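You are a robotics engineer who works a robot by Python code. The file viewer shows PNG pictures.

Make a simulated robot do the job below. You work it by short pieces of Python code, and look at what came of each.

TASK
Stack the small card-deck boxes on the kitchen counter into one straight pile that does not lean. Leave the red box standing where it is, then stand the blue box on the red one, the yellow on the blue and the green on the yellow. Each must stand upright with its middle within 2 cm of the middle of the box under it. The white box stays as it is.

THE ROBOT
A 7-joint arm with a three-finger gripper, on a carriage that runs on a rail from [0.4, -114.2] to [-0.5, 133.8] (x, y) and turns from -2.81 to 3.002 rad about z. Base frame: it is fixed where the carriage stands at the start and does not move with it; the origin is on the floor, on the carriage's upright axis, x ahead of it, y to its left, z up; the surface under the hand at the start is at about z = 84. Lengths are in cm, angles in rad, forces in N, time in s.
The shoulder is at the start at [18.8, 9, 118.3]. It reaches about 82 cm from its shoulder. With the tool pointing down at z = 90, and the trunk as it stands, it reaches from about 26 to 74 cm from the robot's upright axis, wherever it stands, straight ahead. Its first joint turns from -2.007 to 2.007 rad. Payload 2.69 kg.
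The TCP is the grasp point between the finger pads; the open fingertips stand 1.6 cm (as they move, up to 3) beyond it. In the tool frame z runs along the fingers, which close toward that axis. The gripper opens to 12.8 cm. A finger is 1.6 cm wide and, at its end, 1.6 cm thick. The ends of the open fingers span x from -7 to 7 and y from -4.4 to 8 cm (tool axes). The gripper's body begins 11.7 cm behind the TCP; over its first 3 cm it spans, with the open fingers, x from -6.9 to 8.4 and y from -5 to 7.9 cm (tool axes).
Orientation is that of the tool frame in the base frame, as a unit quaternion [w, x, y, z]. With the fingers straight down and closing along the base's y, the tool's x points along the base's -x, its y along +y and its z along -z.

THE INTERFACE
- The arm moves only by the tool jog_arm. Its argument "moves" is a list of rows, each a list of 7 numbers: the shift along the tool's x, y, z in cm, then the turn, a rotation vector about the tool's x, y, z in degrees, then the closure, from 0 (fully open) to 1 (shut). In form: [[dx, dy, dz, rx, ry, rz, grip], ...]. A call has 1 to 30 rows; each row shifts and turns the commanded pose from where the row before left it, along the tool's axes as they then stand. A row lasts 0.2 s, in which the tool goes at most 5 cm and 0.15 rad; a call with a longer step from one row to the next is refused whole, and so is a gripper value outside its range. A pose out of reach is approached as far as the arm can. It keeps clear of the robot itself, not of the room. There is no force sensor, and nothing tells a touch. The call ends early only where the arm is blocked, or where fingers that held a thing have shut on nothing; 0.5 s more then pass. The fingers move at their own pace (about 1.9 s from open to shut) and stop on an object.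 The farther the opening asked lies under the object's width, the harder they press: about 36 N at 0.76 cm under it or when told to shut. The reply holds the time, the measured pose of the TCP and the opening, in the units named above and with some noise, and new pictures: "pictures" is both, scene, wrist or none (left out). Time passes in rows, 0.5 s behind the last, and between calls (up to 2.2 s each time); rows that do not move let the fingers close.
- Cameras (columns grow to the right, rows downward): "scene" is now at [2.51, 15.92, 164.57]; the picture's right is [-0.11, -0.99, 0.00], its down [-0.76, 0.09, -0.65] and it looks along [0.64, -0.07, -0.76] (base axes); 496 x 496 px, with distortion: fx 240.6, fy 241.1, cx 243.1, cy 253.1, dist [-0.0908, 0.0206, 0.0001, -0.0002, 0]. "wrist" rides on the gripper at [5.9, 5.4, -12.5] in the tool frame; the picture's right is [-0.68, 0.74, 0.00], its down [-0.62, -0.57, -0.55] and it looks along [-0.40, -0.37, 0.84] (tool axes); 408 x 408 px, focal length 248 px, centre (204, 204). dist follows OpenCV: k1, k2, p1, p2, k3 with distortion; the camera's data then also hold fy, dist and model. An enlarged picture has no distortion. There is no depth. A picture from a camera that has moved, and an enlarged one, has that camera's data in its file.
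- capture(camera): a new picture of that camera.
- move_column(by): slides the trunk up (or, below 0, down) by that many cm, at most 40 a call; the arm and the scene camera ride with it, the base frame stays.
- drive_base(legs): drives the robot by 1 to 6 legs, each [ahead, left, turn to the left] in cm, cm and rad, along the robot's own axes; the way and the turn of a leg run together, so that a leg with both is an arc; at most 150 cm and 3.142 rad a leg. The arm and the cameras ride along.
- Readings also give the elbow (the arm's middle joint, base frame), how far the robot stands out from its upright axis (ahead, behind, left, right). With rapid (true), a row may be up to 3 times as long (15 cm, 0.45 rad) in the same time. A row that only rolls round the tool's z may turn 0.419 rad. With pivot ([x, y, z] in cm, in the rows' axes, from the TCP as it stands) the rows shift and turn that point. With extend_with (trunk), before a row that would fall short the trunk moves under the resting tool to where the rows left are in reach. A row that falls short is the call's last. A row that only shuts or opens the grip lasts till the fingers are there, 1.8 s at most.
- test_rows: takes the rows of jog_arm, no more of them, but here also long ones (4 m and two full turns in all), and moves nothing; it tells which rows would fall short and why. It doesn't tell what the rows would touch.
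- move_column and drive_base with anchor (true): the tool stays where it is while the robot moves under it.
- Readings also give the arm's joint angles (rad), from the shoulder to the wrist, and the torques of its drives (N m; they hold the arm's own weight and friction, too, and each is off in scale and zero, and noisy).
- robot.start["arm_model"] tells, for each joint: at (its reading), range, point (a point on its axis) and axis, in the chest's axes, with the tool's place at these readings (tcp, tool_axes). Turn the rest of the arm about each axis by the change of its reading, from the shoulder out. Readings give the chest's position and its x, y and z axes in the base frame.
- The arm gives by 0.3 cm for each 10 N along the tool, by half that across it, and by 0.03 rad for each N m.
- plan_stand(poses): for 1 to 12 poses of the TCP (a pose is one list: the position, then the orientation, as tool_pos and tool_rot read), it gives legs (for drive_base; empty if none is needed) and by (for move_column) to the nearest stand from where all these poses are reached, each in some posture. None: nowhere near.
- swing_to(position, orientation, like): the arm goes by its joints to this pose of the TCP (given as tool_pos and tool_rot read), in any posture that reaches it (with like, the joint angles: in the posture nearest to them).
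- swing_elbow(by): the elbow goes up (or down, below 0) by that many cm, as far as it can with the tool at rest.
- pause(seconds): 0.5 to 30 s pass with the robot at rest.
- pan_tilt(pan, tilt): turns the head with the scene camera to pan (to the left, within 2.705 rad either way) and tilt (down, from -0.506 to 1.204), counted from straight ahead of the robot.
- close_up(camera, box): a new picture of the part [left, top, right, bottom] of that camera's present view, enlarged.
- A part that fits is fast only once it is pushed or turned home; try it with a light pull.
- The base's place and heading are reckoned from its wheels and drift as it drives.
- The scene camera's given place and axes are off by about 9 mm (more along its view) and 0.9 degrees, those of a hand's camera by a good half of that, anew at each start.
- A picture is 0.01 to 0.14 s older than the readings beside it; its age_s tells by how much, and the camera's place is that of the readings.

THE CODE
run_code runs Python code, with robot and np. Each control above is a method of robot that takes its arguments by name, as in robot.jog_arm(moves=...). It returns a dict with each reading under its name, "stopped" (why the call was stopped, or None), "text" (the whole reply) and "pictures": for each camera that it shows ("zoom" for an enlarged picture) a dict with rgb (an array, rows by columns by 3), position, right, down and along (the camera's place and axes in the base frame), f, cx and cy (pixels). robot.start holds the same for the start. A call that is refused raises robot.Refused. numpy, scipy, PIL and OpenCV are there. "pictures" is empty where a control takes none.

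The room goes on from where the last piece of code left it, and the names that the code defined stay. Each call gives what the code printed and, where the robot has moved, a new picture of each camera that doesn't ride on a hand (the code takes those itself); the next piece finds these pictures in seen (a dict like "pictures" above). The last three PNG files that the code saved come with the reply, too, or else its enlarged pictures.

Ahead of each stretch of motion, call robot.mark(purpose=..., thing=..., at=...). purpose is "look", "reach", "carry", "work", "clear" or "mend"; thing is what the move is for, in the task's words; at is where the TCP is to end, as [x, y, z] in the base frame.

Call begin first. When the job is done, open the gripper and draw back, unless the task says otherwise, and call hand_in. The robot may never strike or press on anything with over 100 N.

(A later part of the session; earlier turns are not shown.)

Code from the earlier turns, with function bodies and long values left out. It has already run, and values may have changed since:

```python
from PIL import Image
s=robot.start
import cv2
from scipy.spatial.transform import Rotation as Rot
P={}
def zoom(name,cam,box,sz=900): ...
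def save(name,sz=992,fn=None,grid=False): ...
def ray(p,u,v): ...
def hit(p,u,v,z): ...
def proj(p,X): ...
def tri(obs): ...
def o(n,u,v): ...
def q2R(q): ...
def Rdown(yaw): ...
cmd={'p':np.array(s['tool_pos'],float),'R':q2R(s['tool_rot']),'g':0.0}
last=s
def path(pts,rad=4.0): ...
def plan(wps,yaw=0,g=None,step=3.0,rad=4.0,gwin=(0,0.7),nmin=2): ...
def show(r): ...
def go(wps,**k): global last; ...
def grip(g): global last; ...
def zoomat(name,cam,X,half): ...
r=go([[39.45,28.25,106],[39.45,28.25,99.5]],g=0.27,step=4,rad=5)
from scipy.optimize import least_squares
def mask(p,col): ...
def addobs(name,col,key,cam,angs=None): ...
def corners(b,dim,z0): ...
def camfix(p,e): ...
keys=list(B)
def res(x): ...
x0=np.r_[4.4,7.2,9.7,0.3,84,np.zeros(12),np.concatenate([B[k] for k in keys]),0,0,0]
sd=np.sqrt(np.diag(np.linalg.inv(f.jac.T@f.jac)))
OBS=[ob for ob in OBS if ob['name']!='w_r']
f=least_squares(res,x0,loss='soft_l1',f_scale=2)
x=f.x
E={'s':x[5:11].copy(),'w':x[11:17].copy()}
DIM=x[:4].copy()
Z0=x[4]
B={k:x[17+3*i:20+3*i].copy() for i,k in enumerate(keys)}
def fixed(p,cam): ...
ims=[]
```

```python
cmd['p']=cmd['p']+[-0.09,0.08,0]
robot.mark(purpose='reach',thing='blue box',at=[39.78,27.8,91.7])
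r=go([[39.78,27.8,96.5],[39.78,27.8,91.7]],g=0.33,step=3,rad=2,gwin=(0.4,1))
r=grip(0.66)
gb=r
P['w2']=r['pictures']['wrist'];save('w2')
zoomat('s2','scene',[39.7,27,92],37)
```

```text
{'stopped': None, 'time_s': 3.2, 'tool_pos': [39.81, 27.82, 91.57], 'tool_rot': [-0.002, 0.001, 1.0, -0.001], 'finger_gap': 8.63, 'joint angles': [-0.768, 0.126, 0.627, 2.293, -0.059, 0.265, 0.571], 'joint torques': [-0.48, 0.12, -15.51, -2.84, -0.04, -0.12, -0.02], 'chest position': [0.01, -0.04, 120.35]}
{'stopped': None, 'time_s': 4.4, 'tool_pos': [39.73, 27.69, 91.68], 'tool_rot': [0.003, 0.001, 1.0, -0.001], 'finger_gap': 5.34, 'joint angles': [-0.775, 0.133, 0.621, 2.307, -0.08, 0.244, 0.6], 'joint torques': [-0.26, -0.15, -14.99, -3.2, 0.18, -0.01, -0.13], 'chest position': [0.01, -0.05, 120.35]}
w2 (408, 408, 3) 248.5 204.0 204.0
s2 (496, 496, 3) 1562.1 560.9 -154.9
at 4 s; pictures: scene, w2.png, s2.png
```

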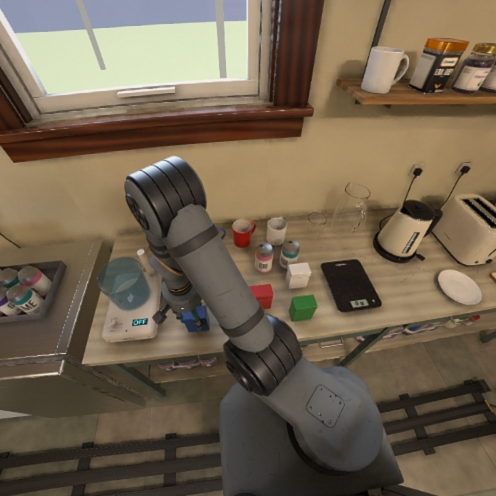

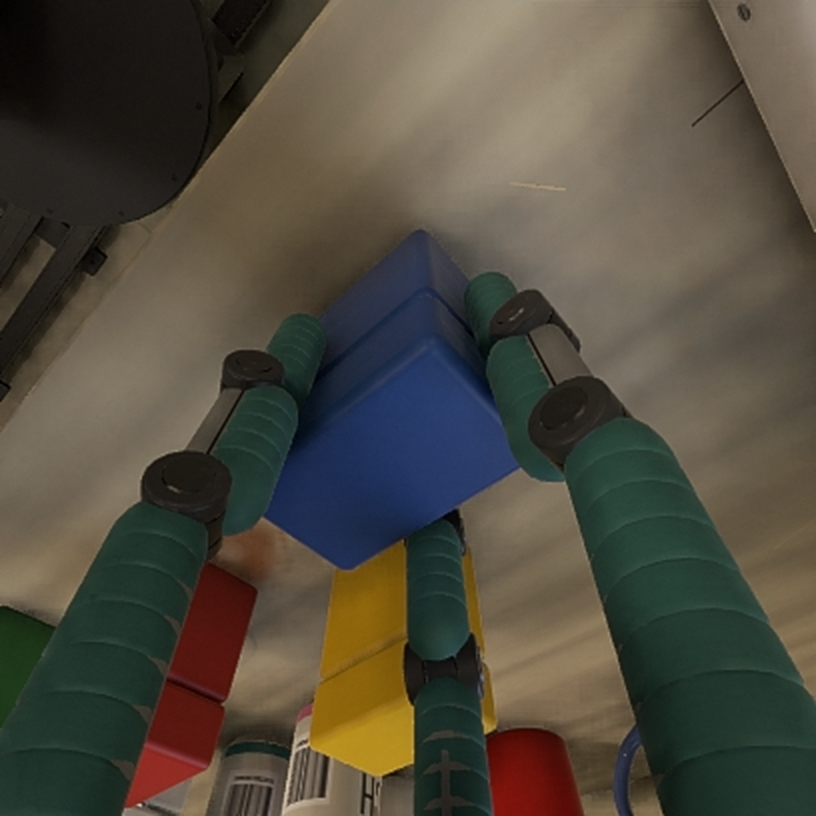

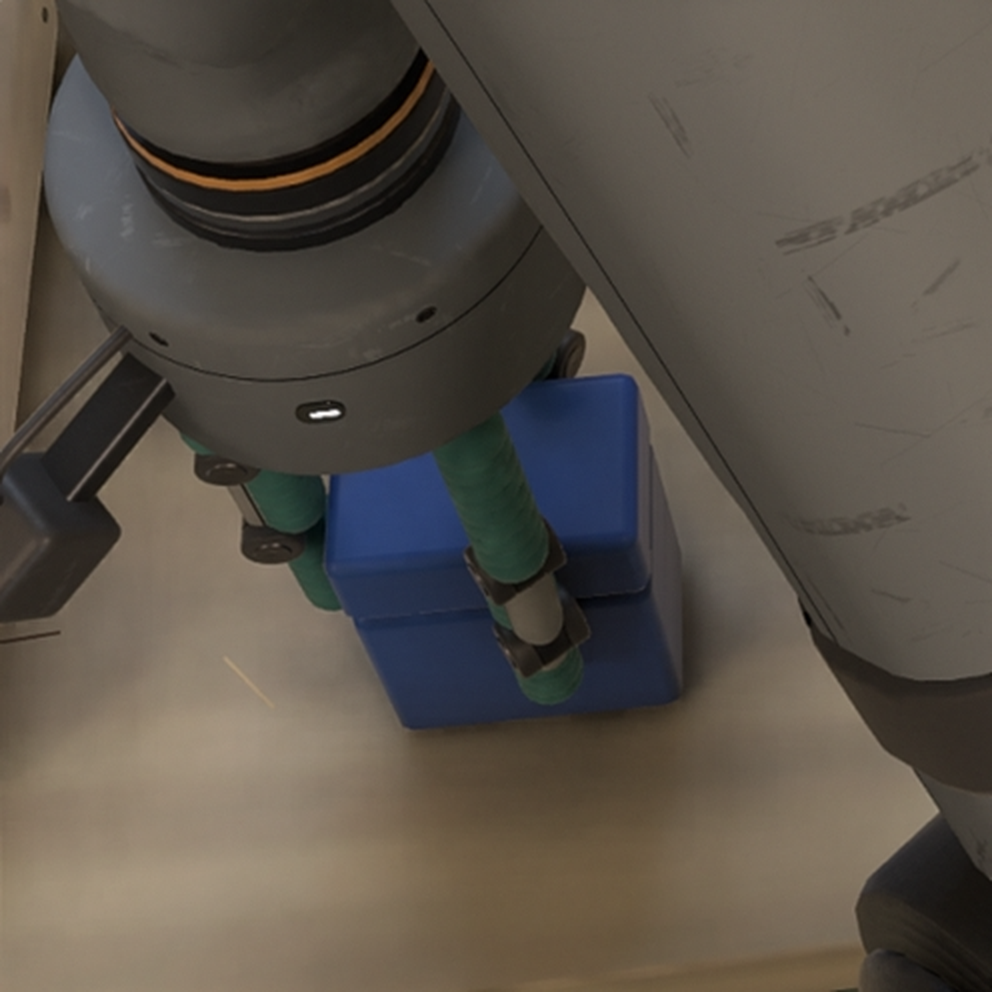

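```python
zoom('w2_b','wrist',[110,108,290,288])
robot.mark(purpose='carry',thing='blue box',at=[44.9,5.55,101.5])
r=go([[39.78,27.8,105],[44.9,5.55,105.5],[44.9,5.55,103.0]],step=4,rad=[8,4])
P['w3']=r['pictures']['wrist'];save('w3')
zoom('w3_b','wrist',[110,108,290,288]);save('w3_b')
zoomat('s3','scene',[44.9,5,97],40)
```

```text
{'stopped': 'stopped in row 7: the held thing left the tool; the commanded pose is now the measured one', 'time_s': 6.2, 'tool_pos': [40.94, 22.22, 104.74], 'tool_rot': [-0.001, 0.0, 1.0, 0.0], 'finger_gap': 4.39, 'joint angles': [-0.62, 0.096, 0.154, 2.279, -0.209, 0.824, 0.304], 'joint torques': [-0.3, 0.14, -10.79, -6.42, -0.05, 0.02, -0.06], 'chest position': [0.05, 0.15, 120.39]}
w3 (408, 408, 3) 248.5 204.0 204.0
w3_b (408, 408, 3) 563.2 213.1 217.6
s3 (496, 496, 3) 1473.0 136.4 50.4
at 6 s; pictures: scene, w3.png, w3_b.png, s3.png
```

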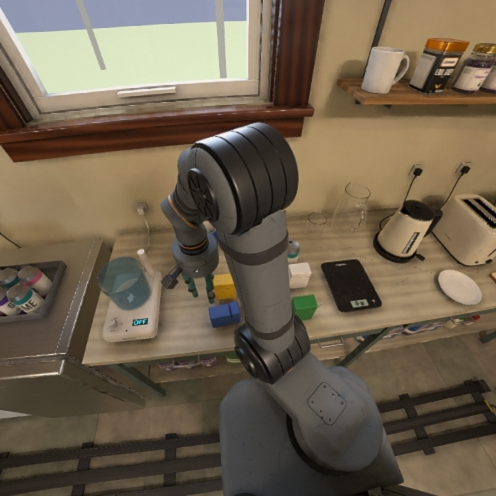

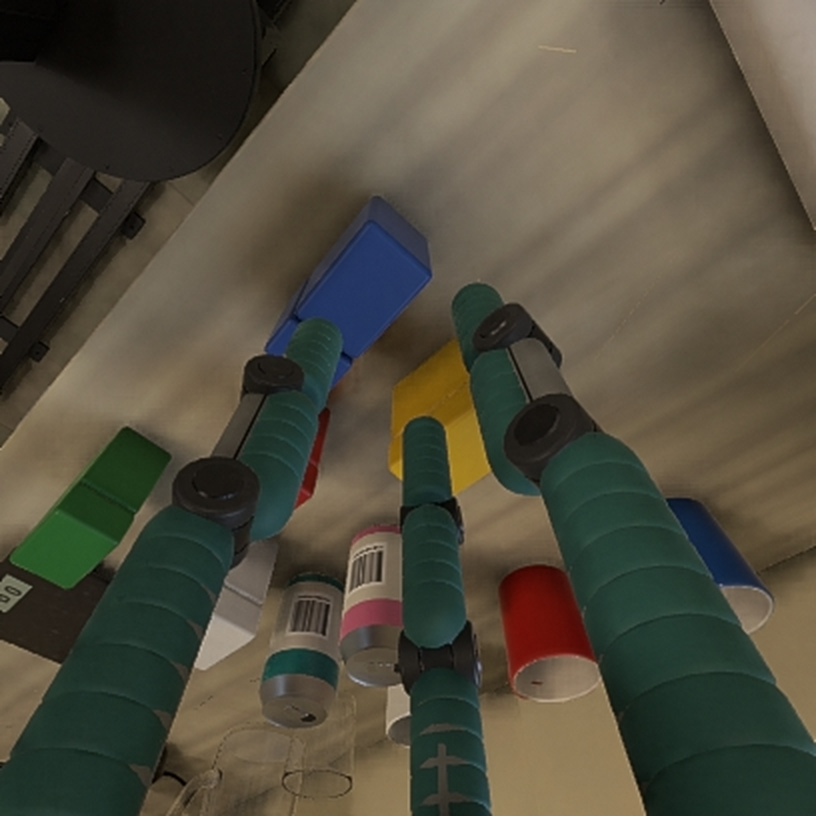

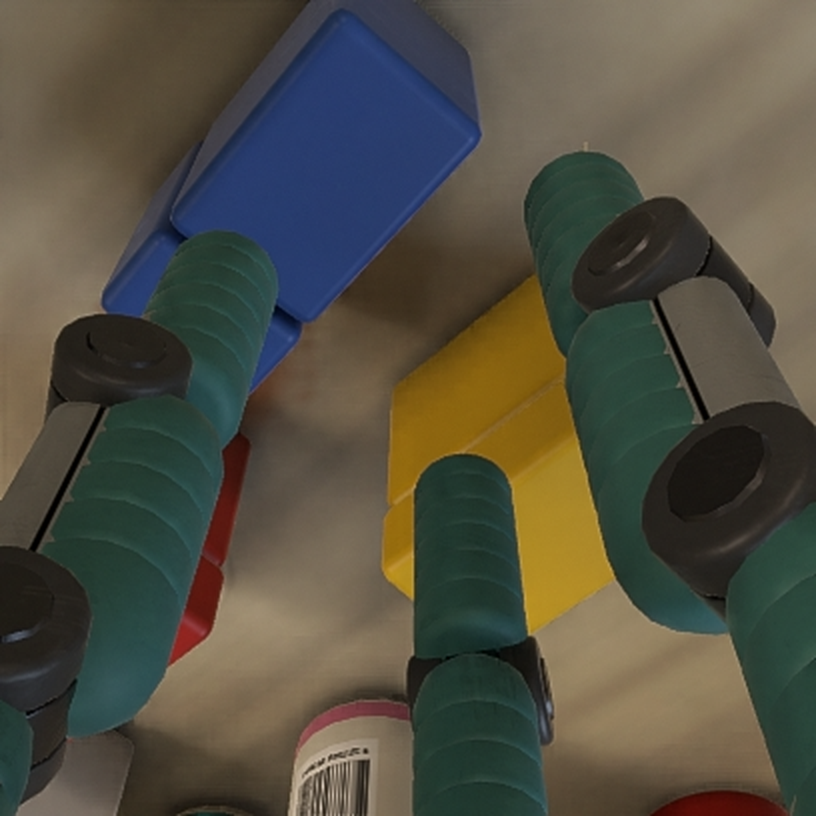

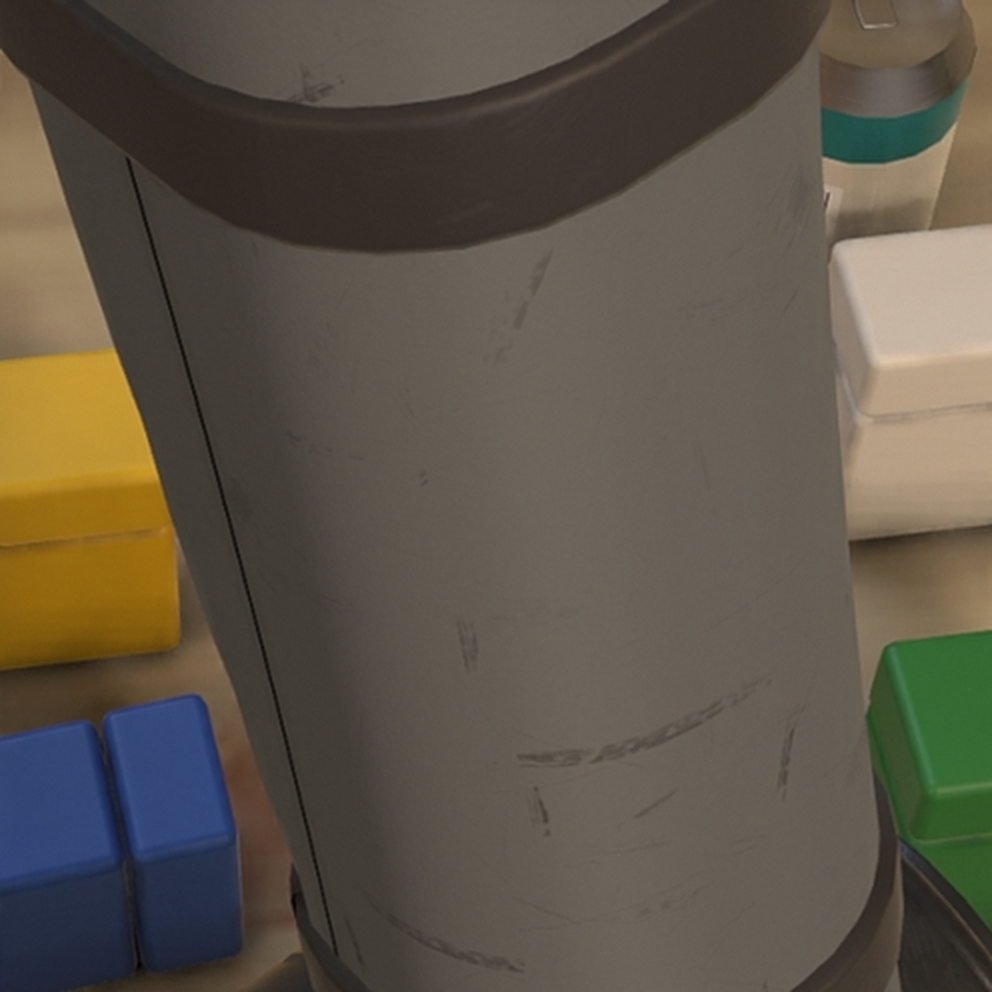

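```python
print(r['text'])
cmd.update(p=np.array(r['tool_pos'],float),R=q2R(r['tool_rot']))
zoomat('s3_b','scene',[39.7,18.5,88],37)
zoom('w3_b2','wrist',[120,90,230,200]);save('w3_b2')
save('w2_b')
```

```text
time_s: 6.2
tool_pos: [40.94, 22.22, 104.74]
tool_rot: [-0.001, 0.0, 1.0, 0.0]
finger_gap: 4.39
joint angles: [-0.62, 0.096, 0.154, 2.279, -0.209, 0.824, 0.304]
joint torques: [-0.3, 0.14, -10.79, -6.42, -0.05, 0.02, -0.06]
elbow: [25.59, 13.39, 148.02]
joints allow a turn about the tool's z of: [2.967, -3.491]
trunk travel left (down, up): [-82.0, 17.0]
robot x, y, heading: [-0.39, -0.1, 0.003]
stands out: [47.9, 21.9, 154.8, 135.3]
chest position: [0.05, 0.15, 120.39]
chest axes: [[1.0, 0.0001, 0.0002], [-0.0001, 1.0, -0.0007], [-0.0002, 0.0007, 1.0]]
head pan, tilt: [-0.112, 0.866]
stopped in row 7: the held thing left the tool; the commanded pose is now the measured one
s3_b (496, 496, 3) 1573.3 382.2 -169.6
w3_b2 (408, 408, 3) 921.6 311.6 422.8
w2_b (408, 408, 3) 563.2 213.1 217.6
at 6 s; pictures: s3_b.png, w3_b2.png, w2_b.png
```

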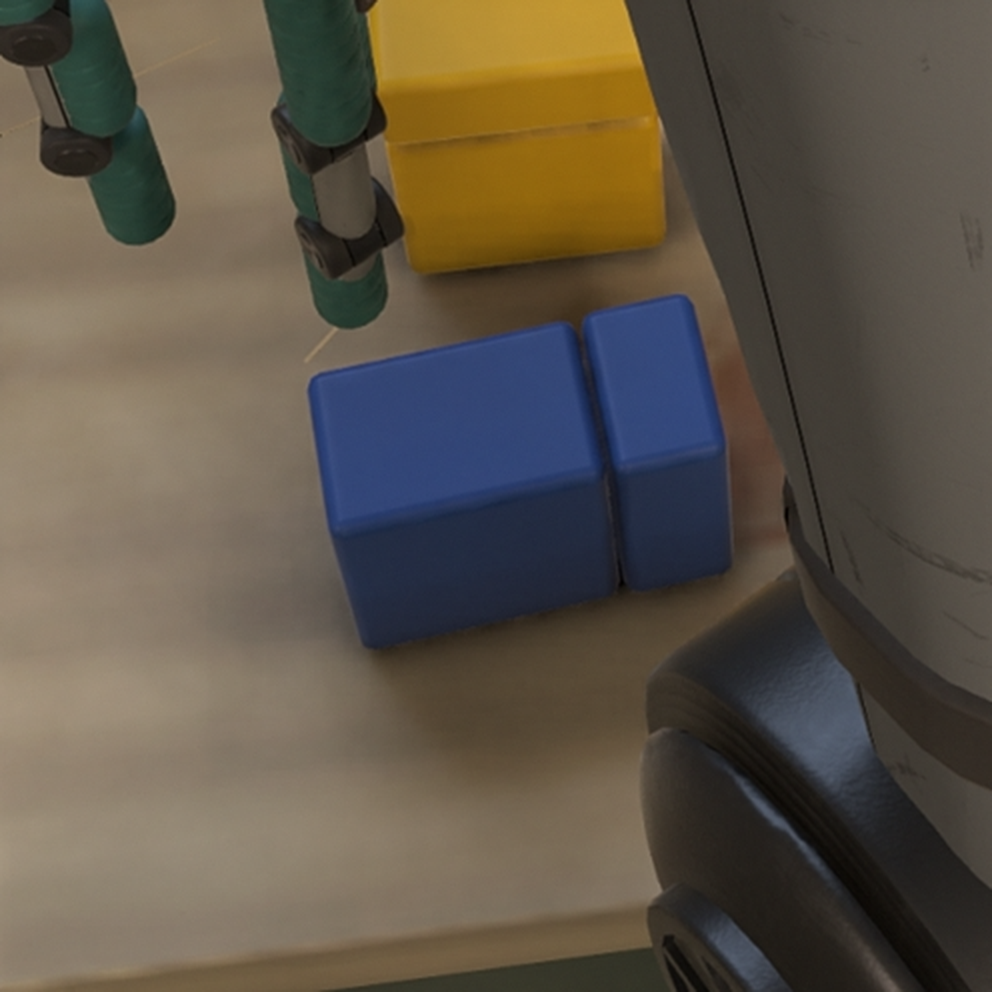

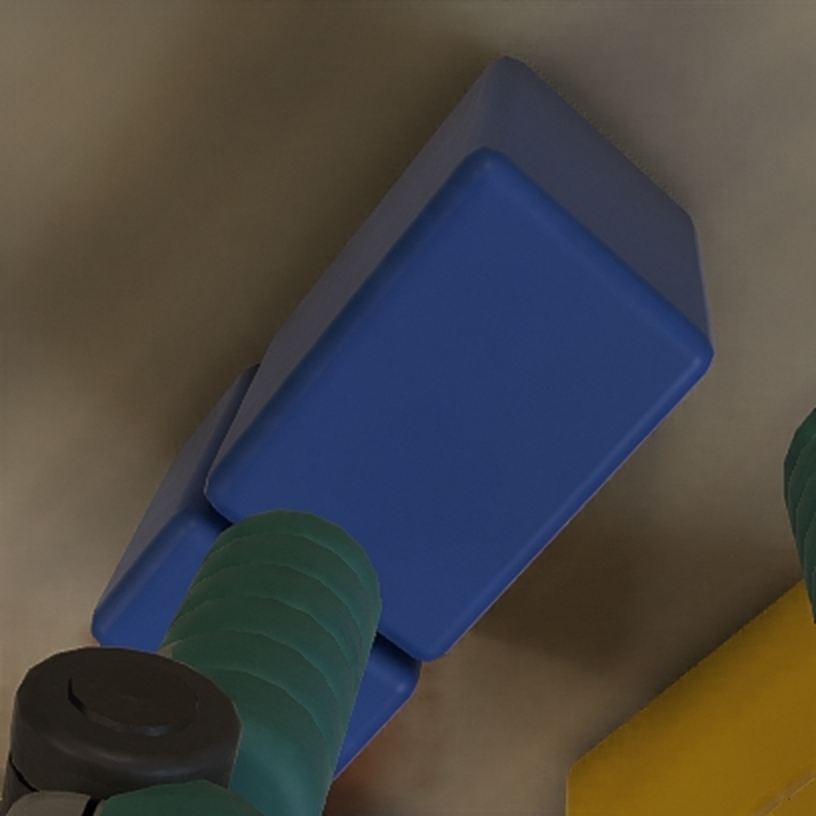

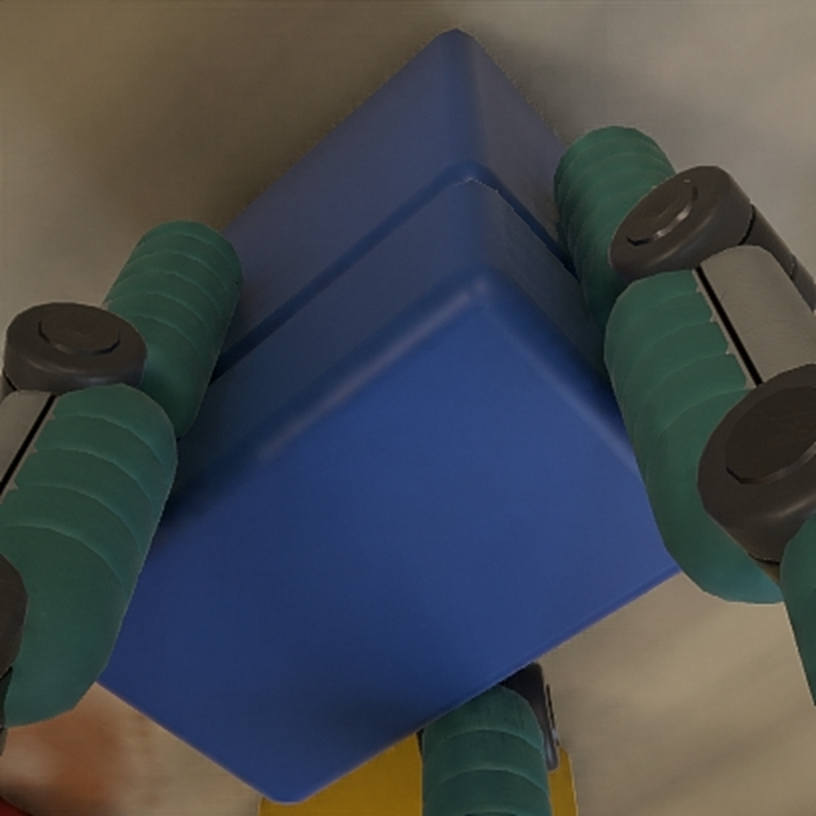

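```python
def getobs(name,col,cam,angs=None):
    addobs(name,col,'x',cam,angs);return OBS.pop()
def corners6(c,R):
    a,b,h,r=DIM
    return R.apply([[i*(a/2-r),j*(b/2-r),k*(h/2-r)] for i in(-1,1) for j in(-1,1) for k in(-1,1)])+c
def fit6(obs,c0,R0,sp=(3,3,3),sr=(20,20,20),draw=None):
    def rs(x):
        C=corners6(np.array(c0)+x[:3],Rot.from_rotvec(x[3:],degrees=True)*R0);out=[]
        for ob in obs:
            c,M=camfix(P[ob['name']],E[ob['cam']])
            out.append((((C-c)@M@ob['N'].T).max(0)+DIM[3])/0.05)
        return np.concatenate(out+[x[:3]/sp,x[3:]/sr])
    f=least_squares(rs,np.zeros(6),loss='soft_l1');f=least_squares(rs,f.x,loss='cauchy')
    c=np.array(c0)+f.x[:3];R=Rot.from_rotvec(f.x[3:],degrees=True)*R0
    print('centre',c,'rot',f.x[3:],'med res',np.median(abs(f.fun))*.05)
    if draw:
        ims=[]
        for ob in obs:
            im=cv2.resize(P[ob['name']]['rgb'],(700,700),interpolation=cv2.INTER_CUBIC);k=700/P[ob['name']]['rgb'].shape[0]
            V=np.array([[i,j,l] for i in(-1,1) for j in(-1,1) for l in(-1,1)]);uv=(proj(fixed(P[ob['name']],ob['cam']),R.apply(V*(DIM[:3]/2-0.1))+c)*k).astype(int)
            for i in range(8):
                for j in range(i):
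                    if abs(V[i]-V[j]).sum()==2: cv2.line(im,tuple(map(int,uv[i])),tuple(map(int,uv[j])),(255,255,255),1)
            ims.append(im)
        Image.fromarray(np.hstack(ims)).save(draw+'.png')
    return c,R
I=Rot.identity()
cb,Rb=fit6([getobs('s3_b','b','s'),getobs('w3_b2','b','w',np.arange(-190,45,5))],[40,18.5,88.05],Rot.from_euler('x',90,degrees=True),draw='f1')
fit6([getobs('s2','b','s',np.arange(-90,185,5)),getobs('w2_b','b','w',np.r_[np.arange(-130,-40,5),np.arange(62,122,5)])],[39.72,26.99,89.35],I,draw='f2')
```

```text
centre [40.55 17.64 88.09] rot [-0.2  -0.17  6.03] med res 0.02046008277853789
centre [39.55 26.84 89.41] rot [ 0.05 -0.05 -1.58] med res 0.010671531222354202
at 6 s; pictures: f1.png, f2.png
```

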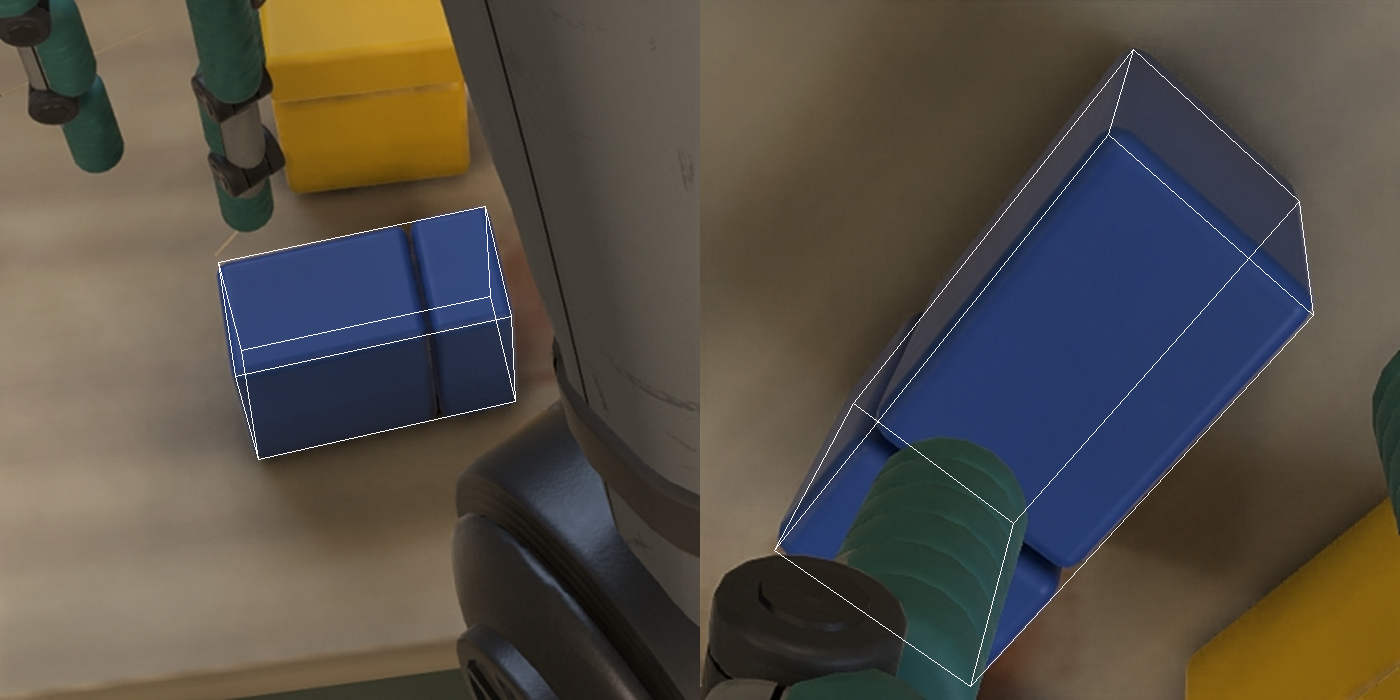

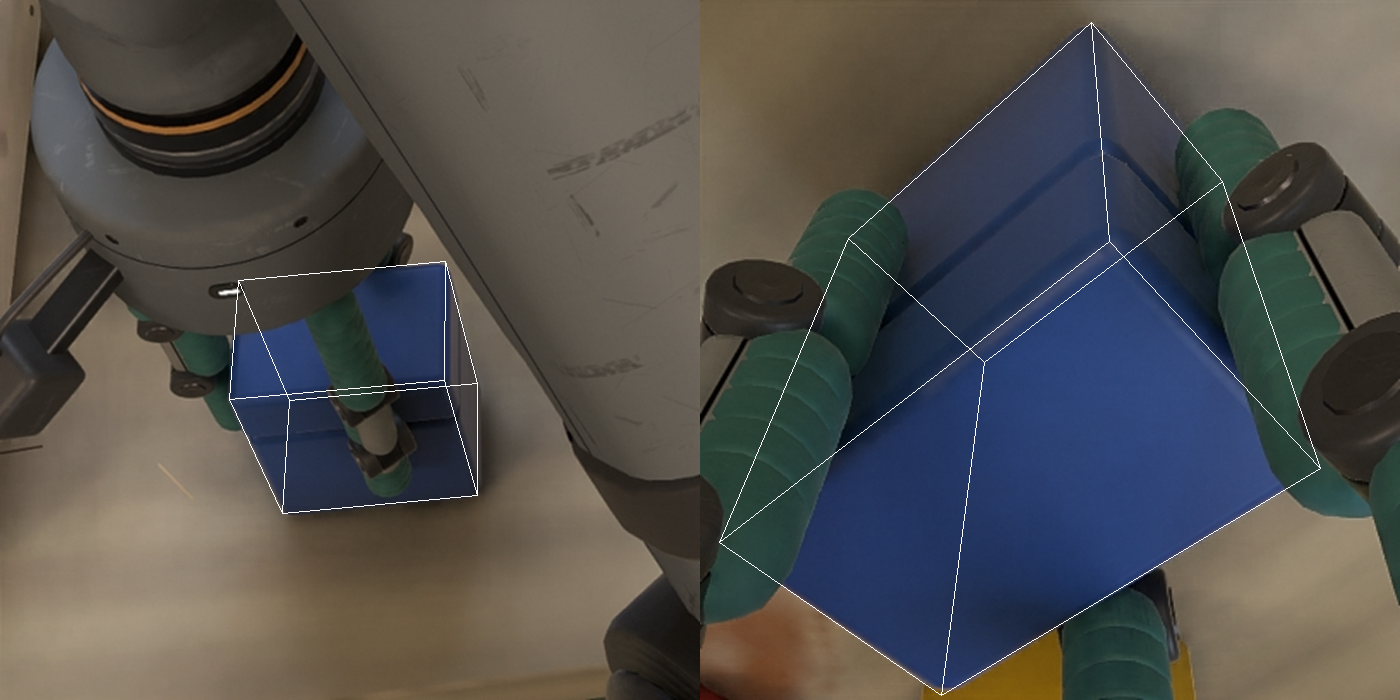

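```python
def of(n,u,v): return (fixed(P[n],n[0]),u/2,v/2)
T1=np.array([39.37,28.33,99.5]);R1=Rdown(0)
for nm,a,b in [('k1',('w1',702,348),('s1',157,408)),('k2',('w1',597,257),('s1',208,487))]:
    X,e=tri([of(*a),of(*b)]);print(nm,R1.inv().apply(X-T1),e[0])
# camera housing corners from the start picture
for uv in [(292,352),(350,408),(412,355),(330,305)]:
    for zz in (132,135): print(uv,zz,R1.inv().apply(hit(*of('s_f',*uv),zz)-[42.87,24.35,119.8]))
def Rt(beta,yaw=0):
    # thumb on +x side; beta>0: hand leans to +y
    return Rot.from_euler('z',yaw,degrees=True)*Rot.from_euler('x',-beta,degrees=True)*Rdown(-90)
print(Rt(60).as_matrix())
def rows_to(poses,g=0.3):
    p,R=cmd['p'],cmd['R'];rows=[]
    for q,Rn in poses:
        q=np.array(q,float);rows.append([*map(float,R.inv().apply(q-p)),*map(float,(R.inv()*Rn).as_rotvec(degrees=True)),g]);p,R=q,Rn
    return rows
for al in (20,30):
    print(al,robot.test_rows(moves=rows_to([([39.4,16.8,100],Rt(-al,6)),([39.5,16.8,90],Rt(-al,6)),([39.5,16.8,102],Rt(-al,6)),([43.9,6,104],Rt(90-al)),([43.9,6,100],Rt(90-al)),([43.9,14,106],Rt(90-al)),([49.8,24,100],Rt(35)),([49.8,18,91],Rt(35)),([49.8,18,113],Rt(35)),([43.9,6,113],Rt(35)),([43.9,6,110],Rt(35)),([43.9,8,122],Rt(35)),([37.9,-14,120],Rt(-35)),([37.9,-9.5,91],Rt(-35)),([37.9,-9.5,123],Rt(-35)),([43.9,4,123],Rt(-35)),([43.9,4,120],Rt(-35)),([43.9,-3,131],Rt(-35))]))['text'])
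```

```text
k1 [ 1.05  6.47 -6.19] 0.07478188249569577
k2 [ 0.74  6.48 -1.28] 0.002987586434085732
(292, 352) 132 [  3.07   9.8  -12.2 ]
(292, 352) 135 [  6.55   7.97 -15.2 ]
(350, 408) 132 [  6.29   7.2  -12.2 ]
(350, 408) 135 [  9.46   5.62 -15.2 ]
(412, 355) 132 [  3.81   5.41 -12.2 ]
(412, 355) 135 [  7.22   4.01 -15.2 ]
(330, 305) 132 [  0.58   8.89 -12.2 ]
(330, 305) 135 [  4.3    7.15 -15.2 ]
[[-0.    1.    0.  ]
 [ 0.5   0.   -0.87]
 [-0.87 -0.   -0.5 ]]
20 every row is in reach
30 every row is in reach
at 6 s; pictures: scene
```

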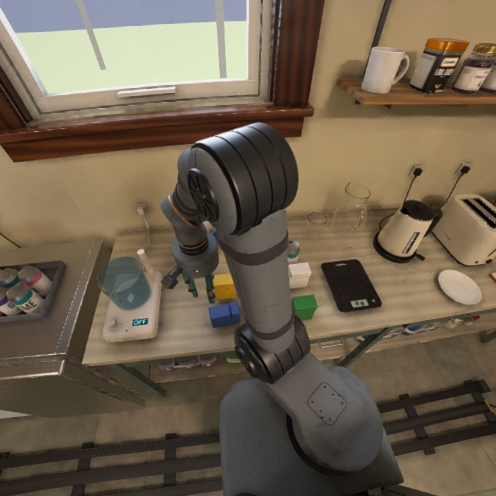

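```python
BIAS=np.array([0.17,0,0])
def handpts(g):
    R=12.8*(1-g)/2+0.8;S=[]
    for a in np.radians([90,210,330]):
        e=np.array([np.cos(a),np.sin(a),0]);z=np.array([0,0,1.])
        for zz in np.linspace(-6,2.2,12): S.append([*(R*e+zz*z),0.85])
        for zz in np.linspace(-6.2,-1,6): S.append([*((R+1)*e+zz*z),1.1])
        for t in np.linspace(0,1,6): S.append([*(((R+.5)*(1-t)+4.5*t)*e+(-6-6*t)*z),1.0])
    for a in np.linspace(0,2*np.pi,24):
        for zz in(-12.5,-16,-20,-25,-30): S.append([5.4*np.cos(a),5.4*np.sin(a),zz,0.8])
    S.append([6.4,5.9,-13.6,3.0]);return np.array(S)
def sdbox(X,c,R,h):
    q=abs(R.inv().apply(X-c))-h;return np.linalg.norm(np.maximum(q,0),axis=1)+np.minimum(q.max(1),0)
H=DIM[:3]/2
W={k:(np.array([B[k][0],B[k][1],Z0+H[2]])+BIAS,I,H) for k in 'ryg'}
W['b']=(cb+BIAS,Rb,H);W['w']=(np.array([52.2,-10.2,Z0+H[2]]),I,H)
W['cans']=(np.array([60.8,-3.7,90.5]),I,np.array([3.5,8.5,6.5]));W['hum']=(np.array([50,51,96]),I,np.array([17,10.5,12]));W['tab']=(np.array([60,0,Z0-5]),I,np.array([32,100,5]))
KA=0.55
def plan2(keys,step=3.5,rad=4.0,nmin=2):
    # keys: x,y,z,beta,yaw,grip
    k0=[*cmd['p'],cmd['beta'],cmd['yaw'],cmd['g']];sc=np.array([1,1,1,KA,KA,0.01])
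    pp=path([np.array(k,float)*sc for k in [k0]+list(keys)],rad)
    d=np.diff(pp,axis=0);sl=np.r_[0,np.cumsum(np.maximum(np.linalg.norm(d[:,:3],axis=1),np.linalg.norm(d[:,3:5],axis=1)))];L=sl[-1]
    n=min(30,max(nmin,int(np.ceil(L/step+3.5))));ta=min(3.5/n,0.5)
    tt=np.linspace(0,1,501);v=np.minimum(1,np.minimum(tt,1-tt)/ta);U=np.cumsum(v);U/=U[-1]
    rows=[];poses=[];p,R=cmd['p'],cmd['R']
    for i in range(1,n+1):
        k=np.array([np.interp(np.interp(i/n,tt,U)*L,sl,pp[:,j]) for j in range(6)])/sc
        Rn=Rt(k[3],k[4]);poses.append((k[:3],Rn,k[5]))
    return poses,dict(beta=k[3],yaw=k[4])
def trim(poses,dR):
    d0=cmd.get('trim',I);n=len(poses);dv=(dR*d0.inv()).as_rotvec()
    return [(p,Rot.from_rotvec(dv*min(1,(i+1)/n*1.5))*d0*R,g) for i,(p,R,g) in enumerate(poses)]
def clear(poses,held=None,skip=()):
    out={}
    pr=[(cmd['p'],cmd['R'],cmd['g'])]+poses;dense=[]
    for (p,R,g),(p2,R2,g2) in zip(pr,pr[1:]):
        for t in(.33,.66,1): dense.append((p+(p2-p)*t,R*Rot.from_rotvec((R.inv()*R2).as_rotvec()*t),g+(g2-g)*t))
    for p,R,g in dense:
        S=handpts(min(g,0.5));sets={'hand':(R.apply(S[:,:3])+p,S[:,3])}
        if held is not None:
            G=np.array([[i,j,k] for i in np.linspace(-1,1,5) for j in np.linspace(-1,1,7) for k in np.linspace(-1,1,9)])*H
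            sets['box']=(R.apply(held[1].apply(G)+held[0])+p,0)
        for sn,(X,rr) in sets.items():
            for k,(c,Rw,h) in W.items():
                if k in skip: continue
                out[sn+'-'+k]=min(out.get(sn+'-'+k,99),(sdbox(X,c,Rw,h)-rr).min())
    print(len(poses),'rows',{k:round(float(v),2) for k,v in out.items() if v<6})
def run(poses,extra):
    global last
    p,R=cmd['p'],cmd['R'];rows=[]
    for q,Rn,g in poses:
        rows.append([*map(float,R.inv().apply(q-p)),*map(float,(R.inv()*Rn).as_rotvec(degrees=True)),float(np.clip(g,0,1))]);p,R=q,Rn
    last=robot.jog_arm(moves=rows,pictures='both');cmd.update(p=p,R=R,g=g,**extra);show(last)
    print('err',np.array(last['tool_pos'])-p,(q2R(last['tool_rot'])*R.inv()).as_rotvec(degrees=True));return last
cmd.update(beta=0,yaw=90)
AL=28;Rg=Rt(-AL,6);Rz6=Rot.from_euler('z',6,degrees=True)
Tg=cb+BIAS+Rz6.apply([-1.02,-0.4,0.9])-Rg.apply([0,0,1.3]);print(Tg)
Tp=Tg+Rz6.apply([-0.3,-0.8,8.5])
pl,ex=plan2([[*Tp,-AL,6,0.27],[*Tg,-AL,6,0.27]],step=4.2,rad=3);clear(pl)
sv=dict(cmd);cmd.update(p=Tg,R=Rg,g=.5,**ex)
held=(Rg.inv().apply(cb+BIAS-Tg),Rg.inv()*Rb)
Rf=Rt(90-AL,0.3);Tf=W['r'][0]+[0,0,DIM[2]]-Rf.apply(held[0]);print(Tf)
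pl2,_=plan2([[*(Tg+[0,0,13]),-AL+10,6,.5],[*(Tf+[0,0,4]),90-AL,0.3,.5],[*(Tf+[0,0,0.1]),90-AL,0.3,.5]]);clear(pl2,held,skip='b')
cmd=sv
```

```text
[39.81 16.53 90.14]
17 rows {'hand-r': 3.75, 'hand-y': 1.18, 'hand-b': 0.62, 'hand-tab': 0.68}
[ 44.     6.81 100.16]
21 rows {'hand-r': 1.21, 'hand-y': 2.65, 'hand-hum': 4.13, 'hand-tab': 1.44, 'box-r': 0.09, 'box-y': 4.03, 'box-tab': 0.15}
at 6 s; pictures: none, as the robot has not moved
```

```python
Tg=Tg+[0,0,0.3];Tp=Tg+Rz6.apply([-0.3,-0.8,7.5])
pl,ex=plan2([[*Tp,-AL,6,0.27]],step=4.2);clear(pl)
robot.mark(purpose='mend',thing='blue box',at=[float(v) for v in Tg])
r=run(pl,ex)
P['w4']=r['pictures']['wrist'];save('w4')
zoomat('w4_b','wrist',cb,75)
zoomat('s4_b','scene',cb+[0,0,3],45)
```

```text
16 rows {'hand-r': 4.82, 'hand-y': 3.33, 'hand-b': 1.86}
{'stopped': None, 'time_s': 9.7, 'tool_pos': [39.61, 15.5, 98.02], 'tool_rot': [-0.181, 0.65, 0.719, 0.165], 'finger_gap': 9.16, 'joint angles': [-0.539, 0.799, 0.428, 2.559, 0.806, 0.658, 0.101], 'joint torques': [-0.68, 0.07, -10.94, -2.22, 0.35, 0.7, -0.13], 'chest position': [-0.03, -0.06, 120.31]}
err [ 0.01 -0.2   0.08] [ 0.37 -0.08 -0.26]
w4 (408, 408, 3) 248.5 204.0 204.0
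w4_b (408, 408, 3) 675.8 125.1 323.7
s4_b (496, 496, 3) 1296.1 348.0 -64.1
at 10 s; pictures: scene, w4.png, w4_b.png, s4_b.png
```

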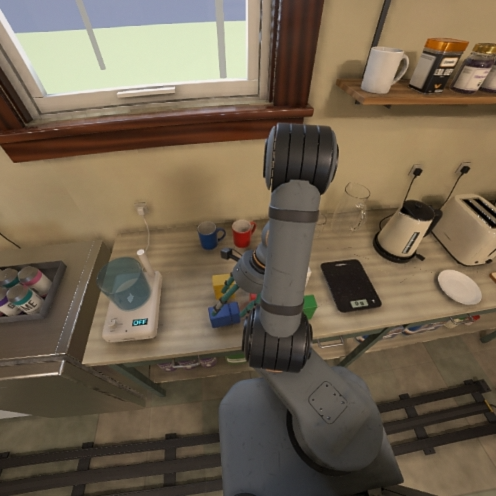

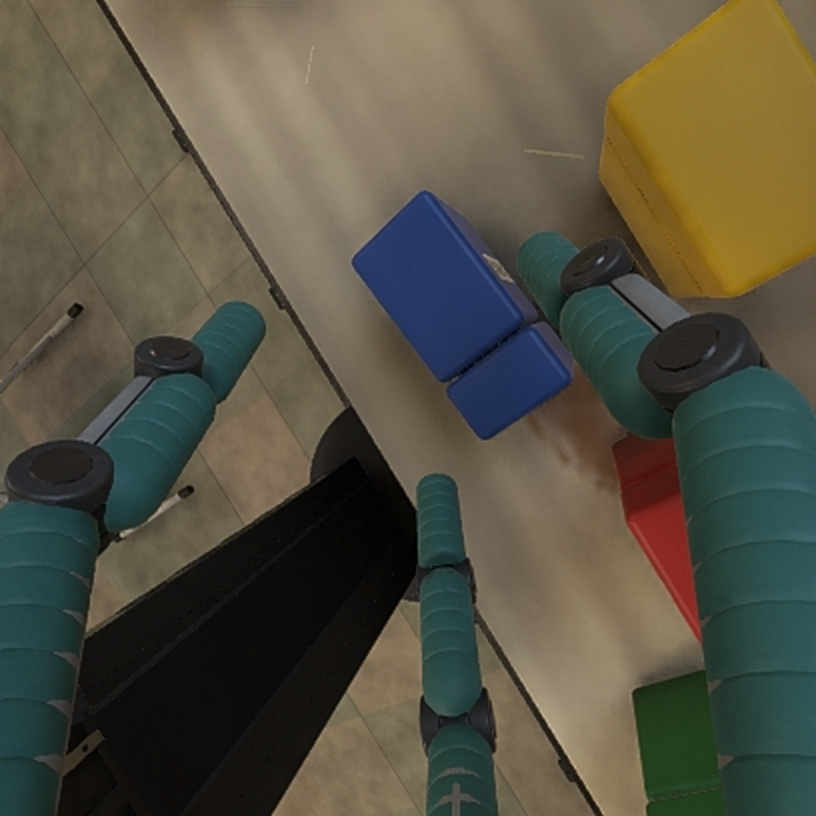

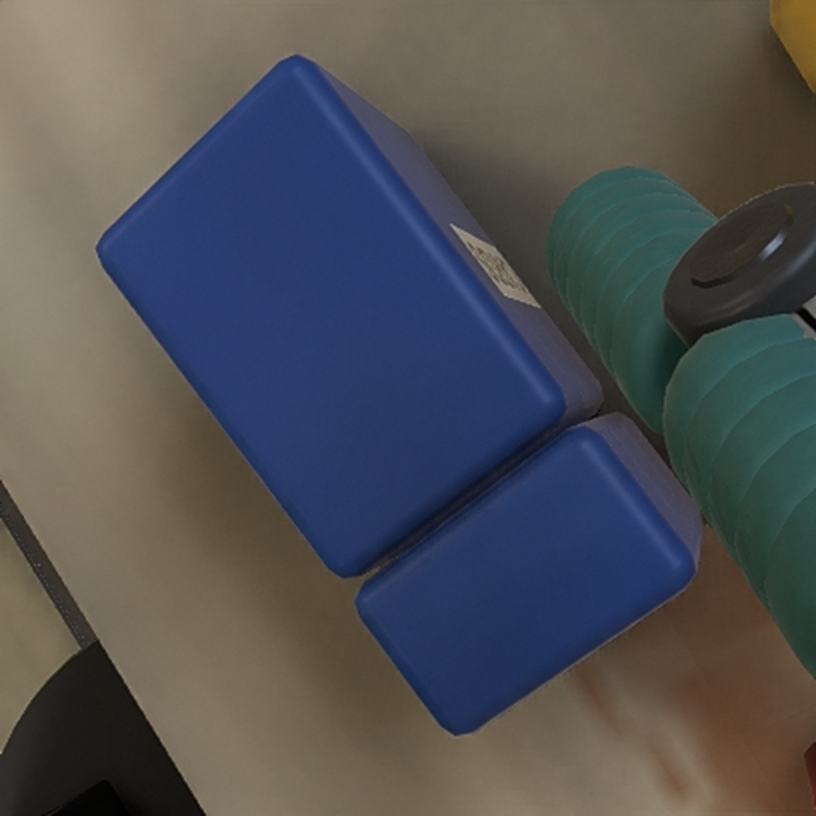

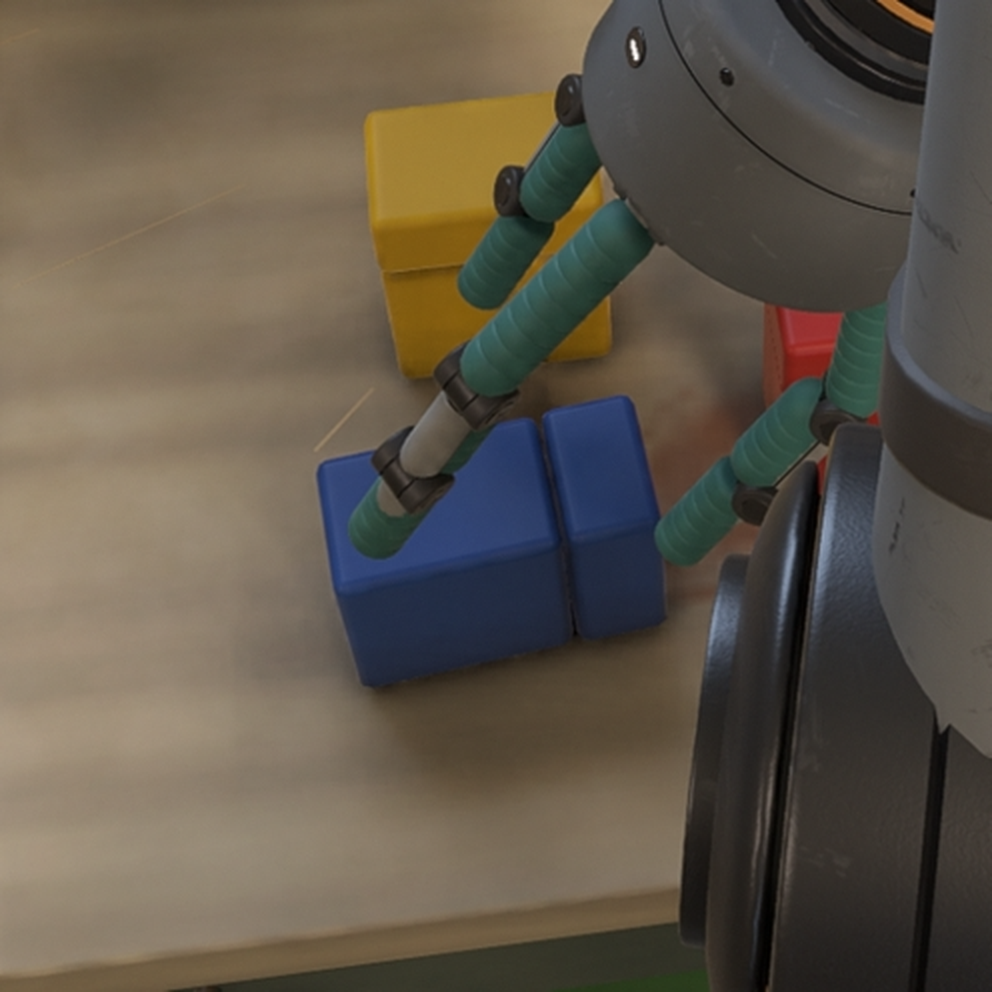

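```python
fit6([getobs('w4_b','b','w',np.r_[np.arange(10,330,5)])],cb,Rb,sp=(3,3,.1),sr=(.3,.3,10))
fit6([getobs('w4_b','b','w',np.r_[np.arange(10,330,5)])],cb,Rb)
print(cb,Tg)
print(robot.test_rows(moves=rows_to([(Tg,Rg),(Tg+[0,0,2],Rg),(Tg+[0,0,13],Rt(-AL+10,6)),(Tf+[0,0,4],Rf),(Tf,Rf)]))['text'])
```

```text
centre [40.83 17.71 88.19] rot [-0.11  0.4  -0.1 ] med res 0.008430814421809124
centre [40.84 17.67 88.23] rot [-1.07  0.42  0.11] med res 0.006998832850537401
[40.55 17.64 88.09] [39.81 16.53 90.44]
every row is in reach
at 10 s; pictures: scene
```

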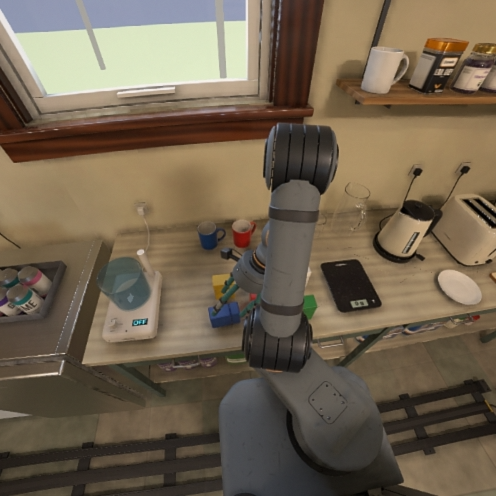

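```python
Tg=Tg+[0.05,0.12,0]
pl,ex=plan2([[*Tg,-AL,6,0.29]],step=3);clear(pl)
robot.mark(purpose='mend',thing='blue box',at=[float(v) for v in Tg])
r=run(pl,ex)
if r['stopped'] is None and np.linalg.norm(np.array(r['tool_pos'])-Tg)<0.6:
    r=grip(1.0);gb=r
P['w5']=r['pictures']['wrist'];save('w5')
zoom('w5_b','wrist',[90,90,330,330]);save('w5_b')
zoomat('s5_b','scene',cb+[0,0,1],37)
```

```text
7 rows {'hand-r': 3.88, 'hand-y': 1.26, 'hand-b': 0.49, 'hand-tab': 1.03}
{'stopped': None, 'time_s': 11.5, 'tool_pos': [39.98, 16.41, 90.52], 'tool_rot': [-0.181, 0.649, 0.72, 0.164], 'finger_gap': 9.16, 'joint angles': [-0.853, 1.183, 0.77, 2.36, 0.972, 0.579, -0.127], 'joint torques': [-0.62, 0.17, -15.23, -0.75, 0.17, 0.7, -0.04], 'chest position': [0.01, -0.04, 120.22]}
err [ 0.12 -0.24  0.08] [ 0.29 -0.04 -0.08]
{'stopped': None, 'time_s': 12.6, 'tool_pos': [39.67, 16.55, 90.38], 'tool_rot': [-0.181, 0.649, 0.72, 0.164], 'finger_gap': 6.54, 'joint angles': [-0.855, 1.183, 0.77, 2.361, 0.974, 0.578, -0.127], 'joint torques': [-0.03, -0.22, -14.58, -0.99, -0.11, 0.81, -0.05], 'chest position': [-0.01, -0.04, 120.22]}
w5 (408, 408, 3) 248.5 204.0 204.0
w5_b (408, 408, 3) 422.4 193.8 193.8
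s5_b (496, 496, 3) 1577.0 368.8 -143.3
at 13 s; pictures: scene, w5.png, w5_b.png, s5_b.png
```

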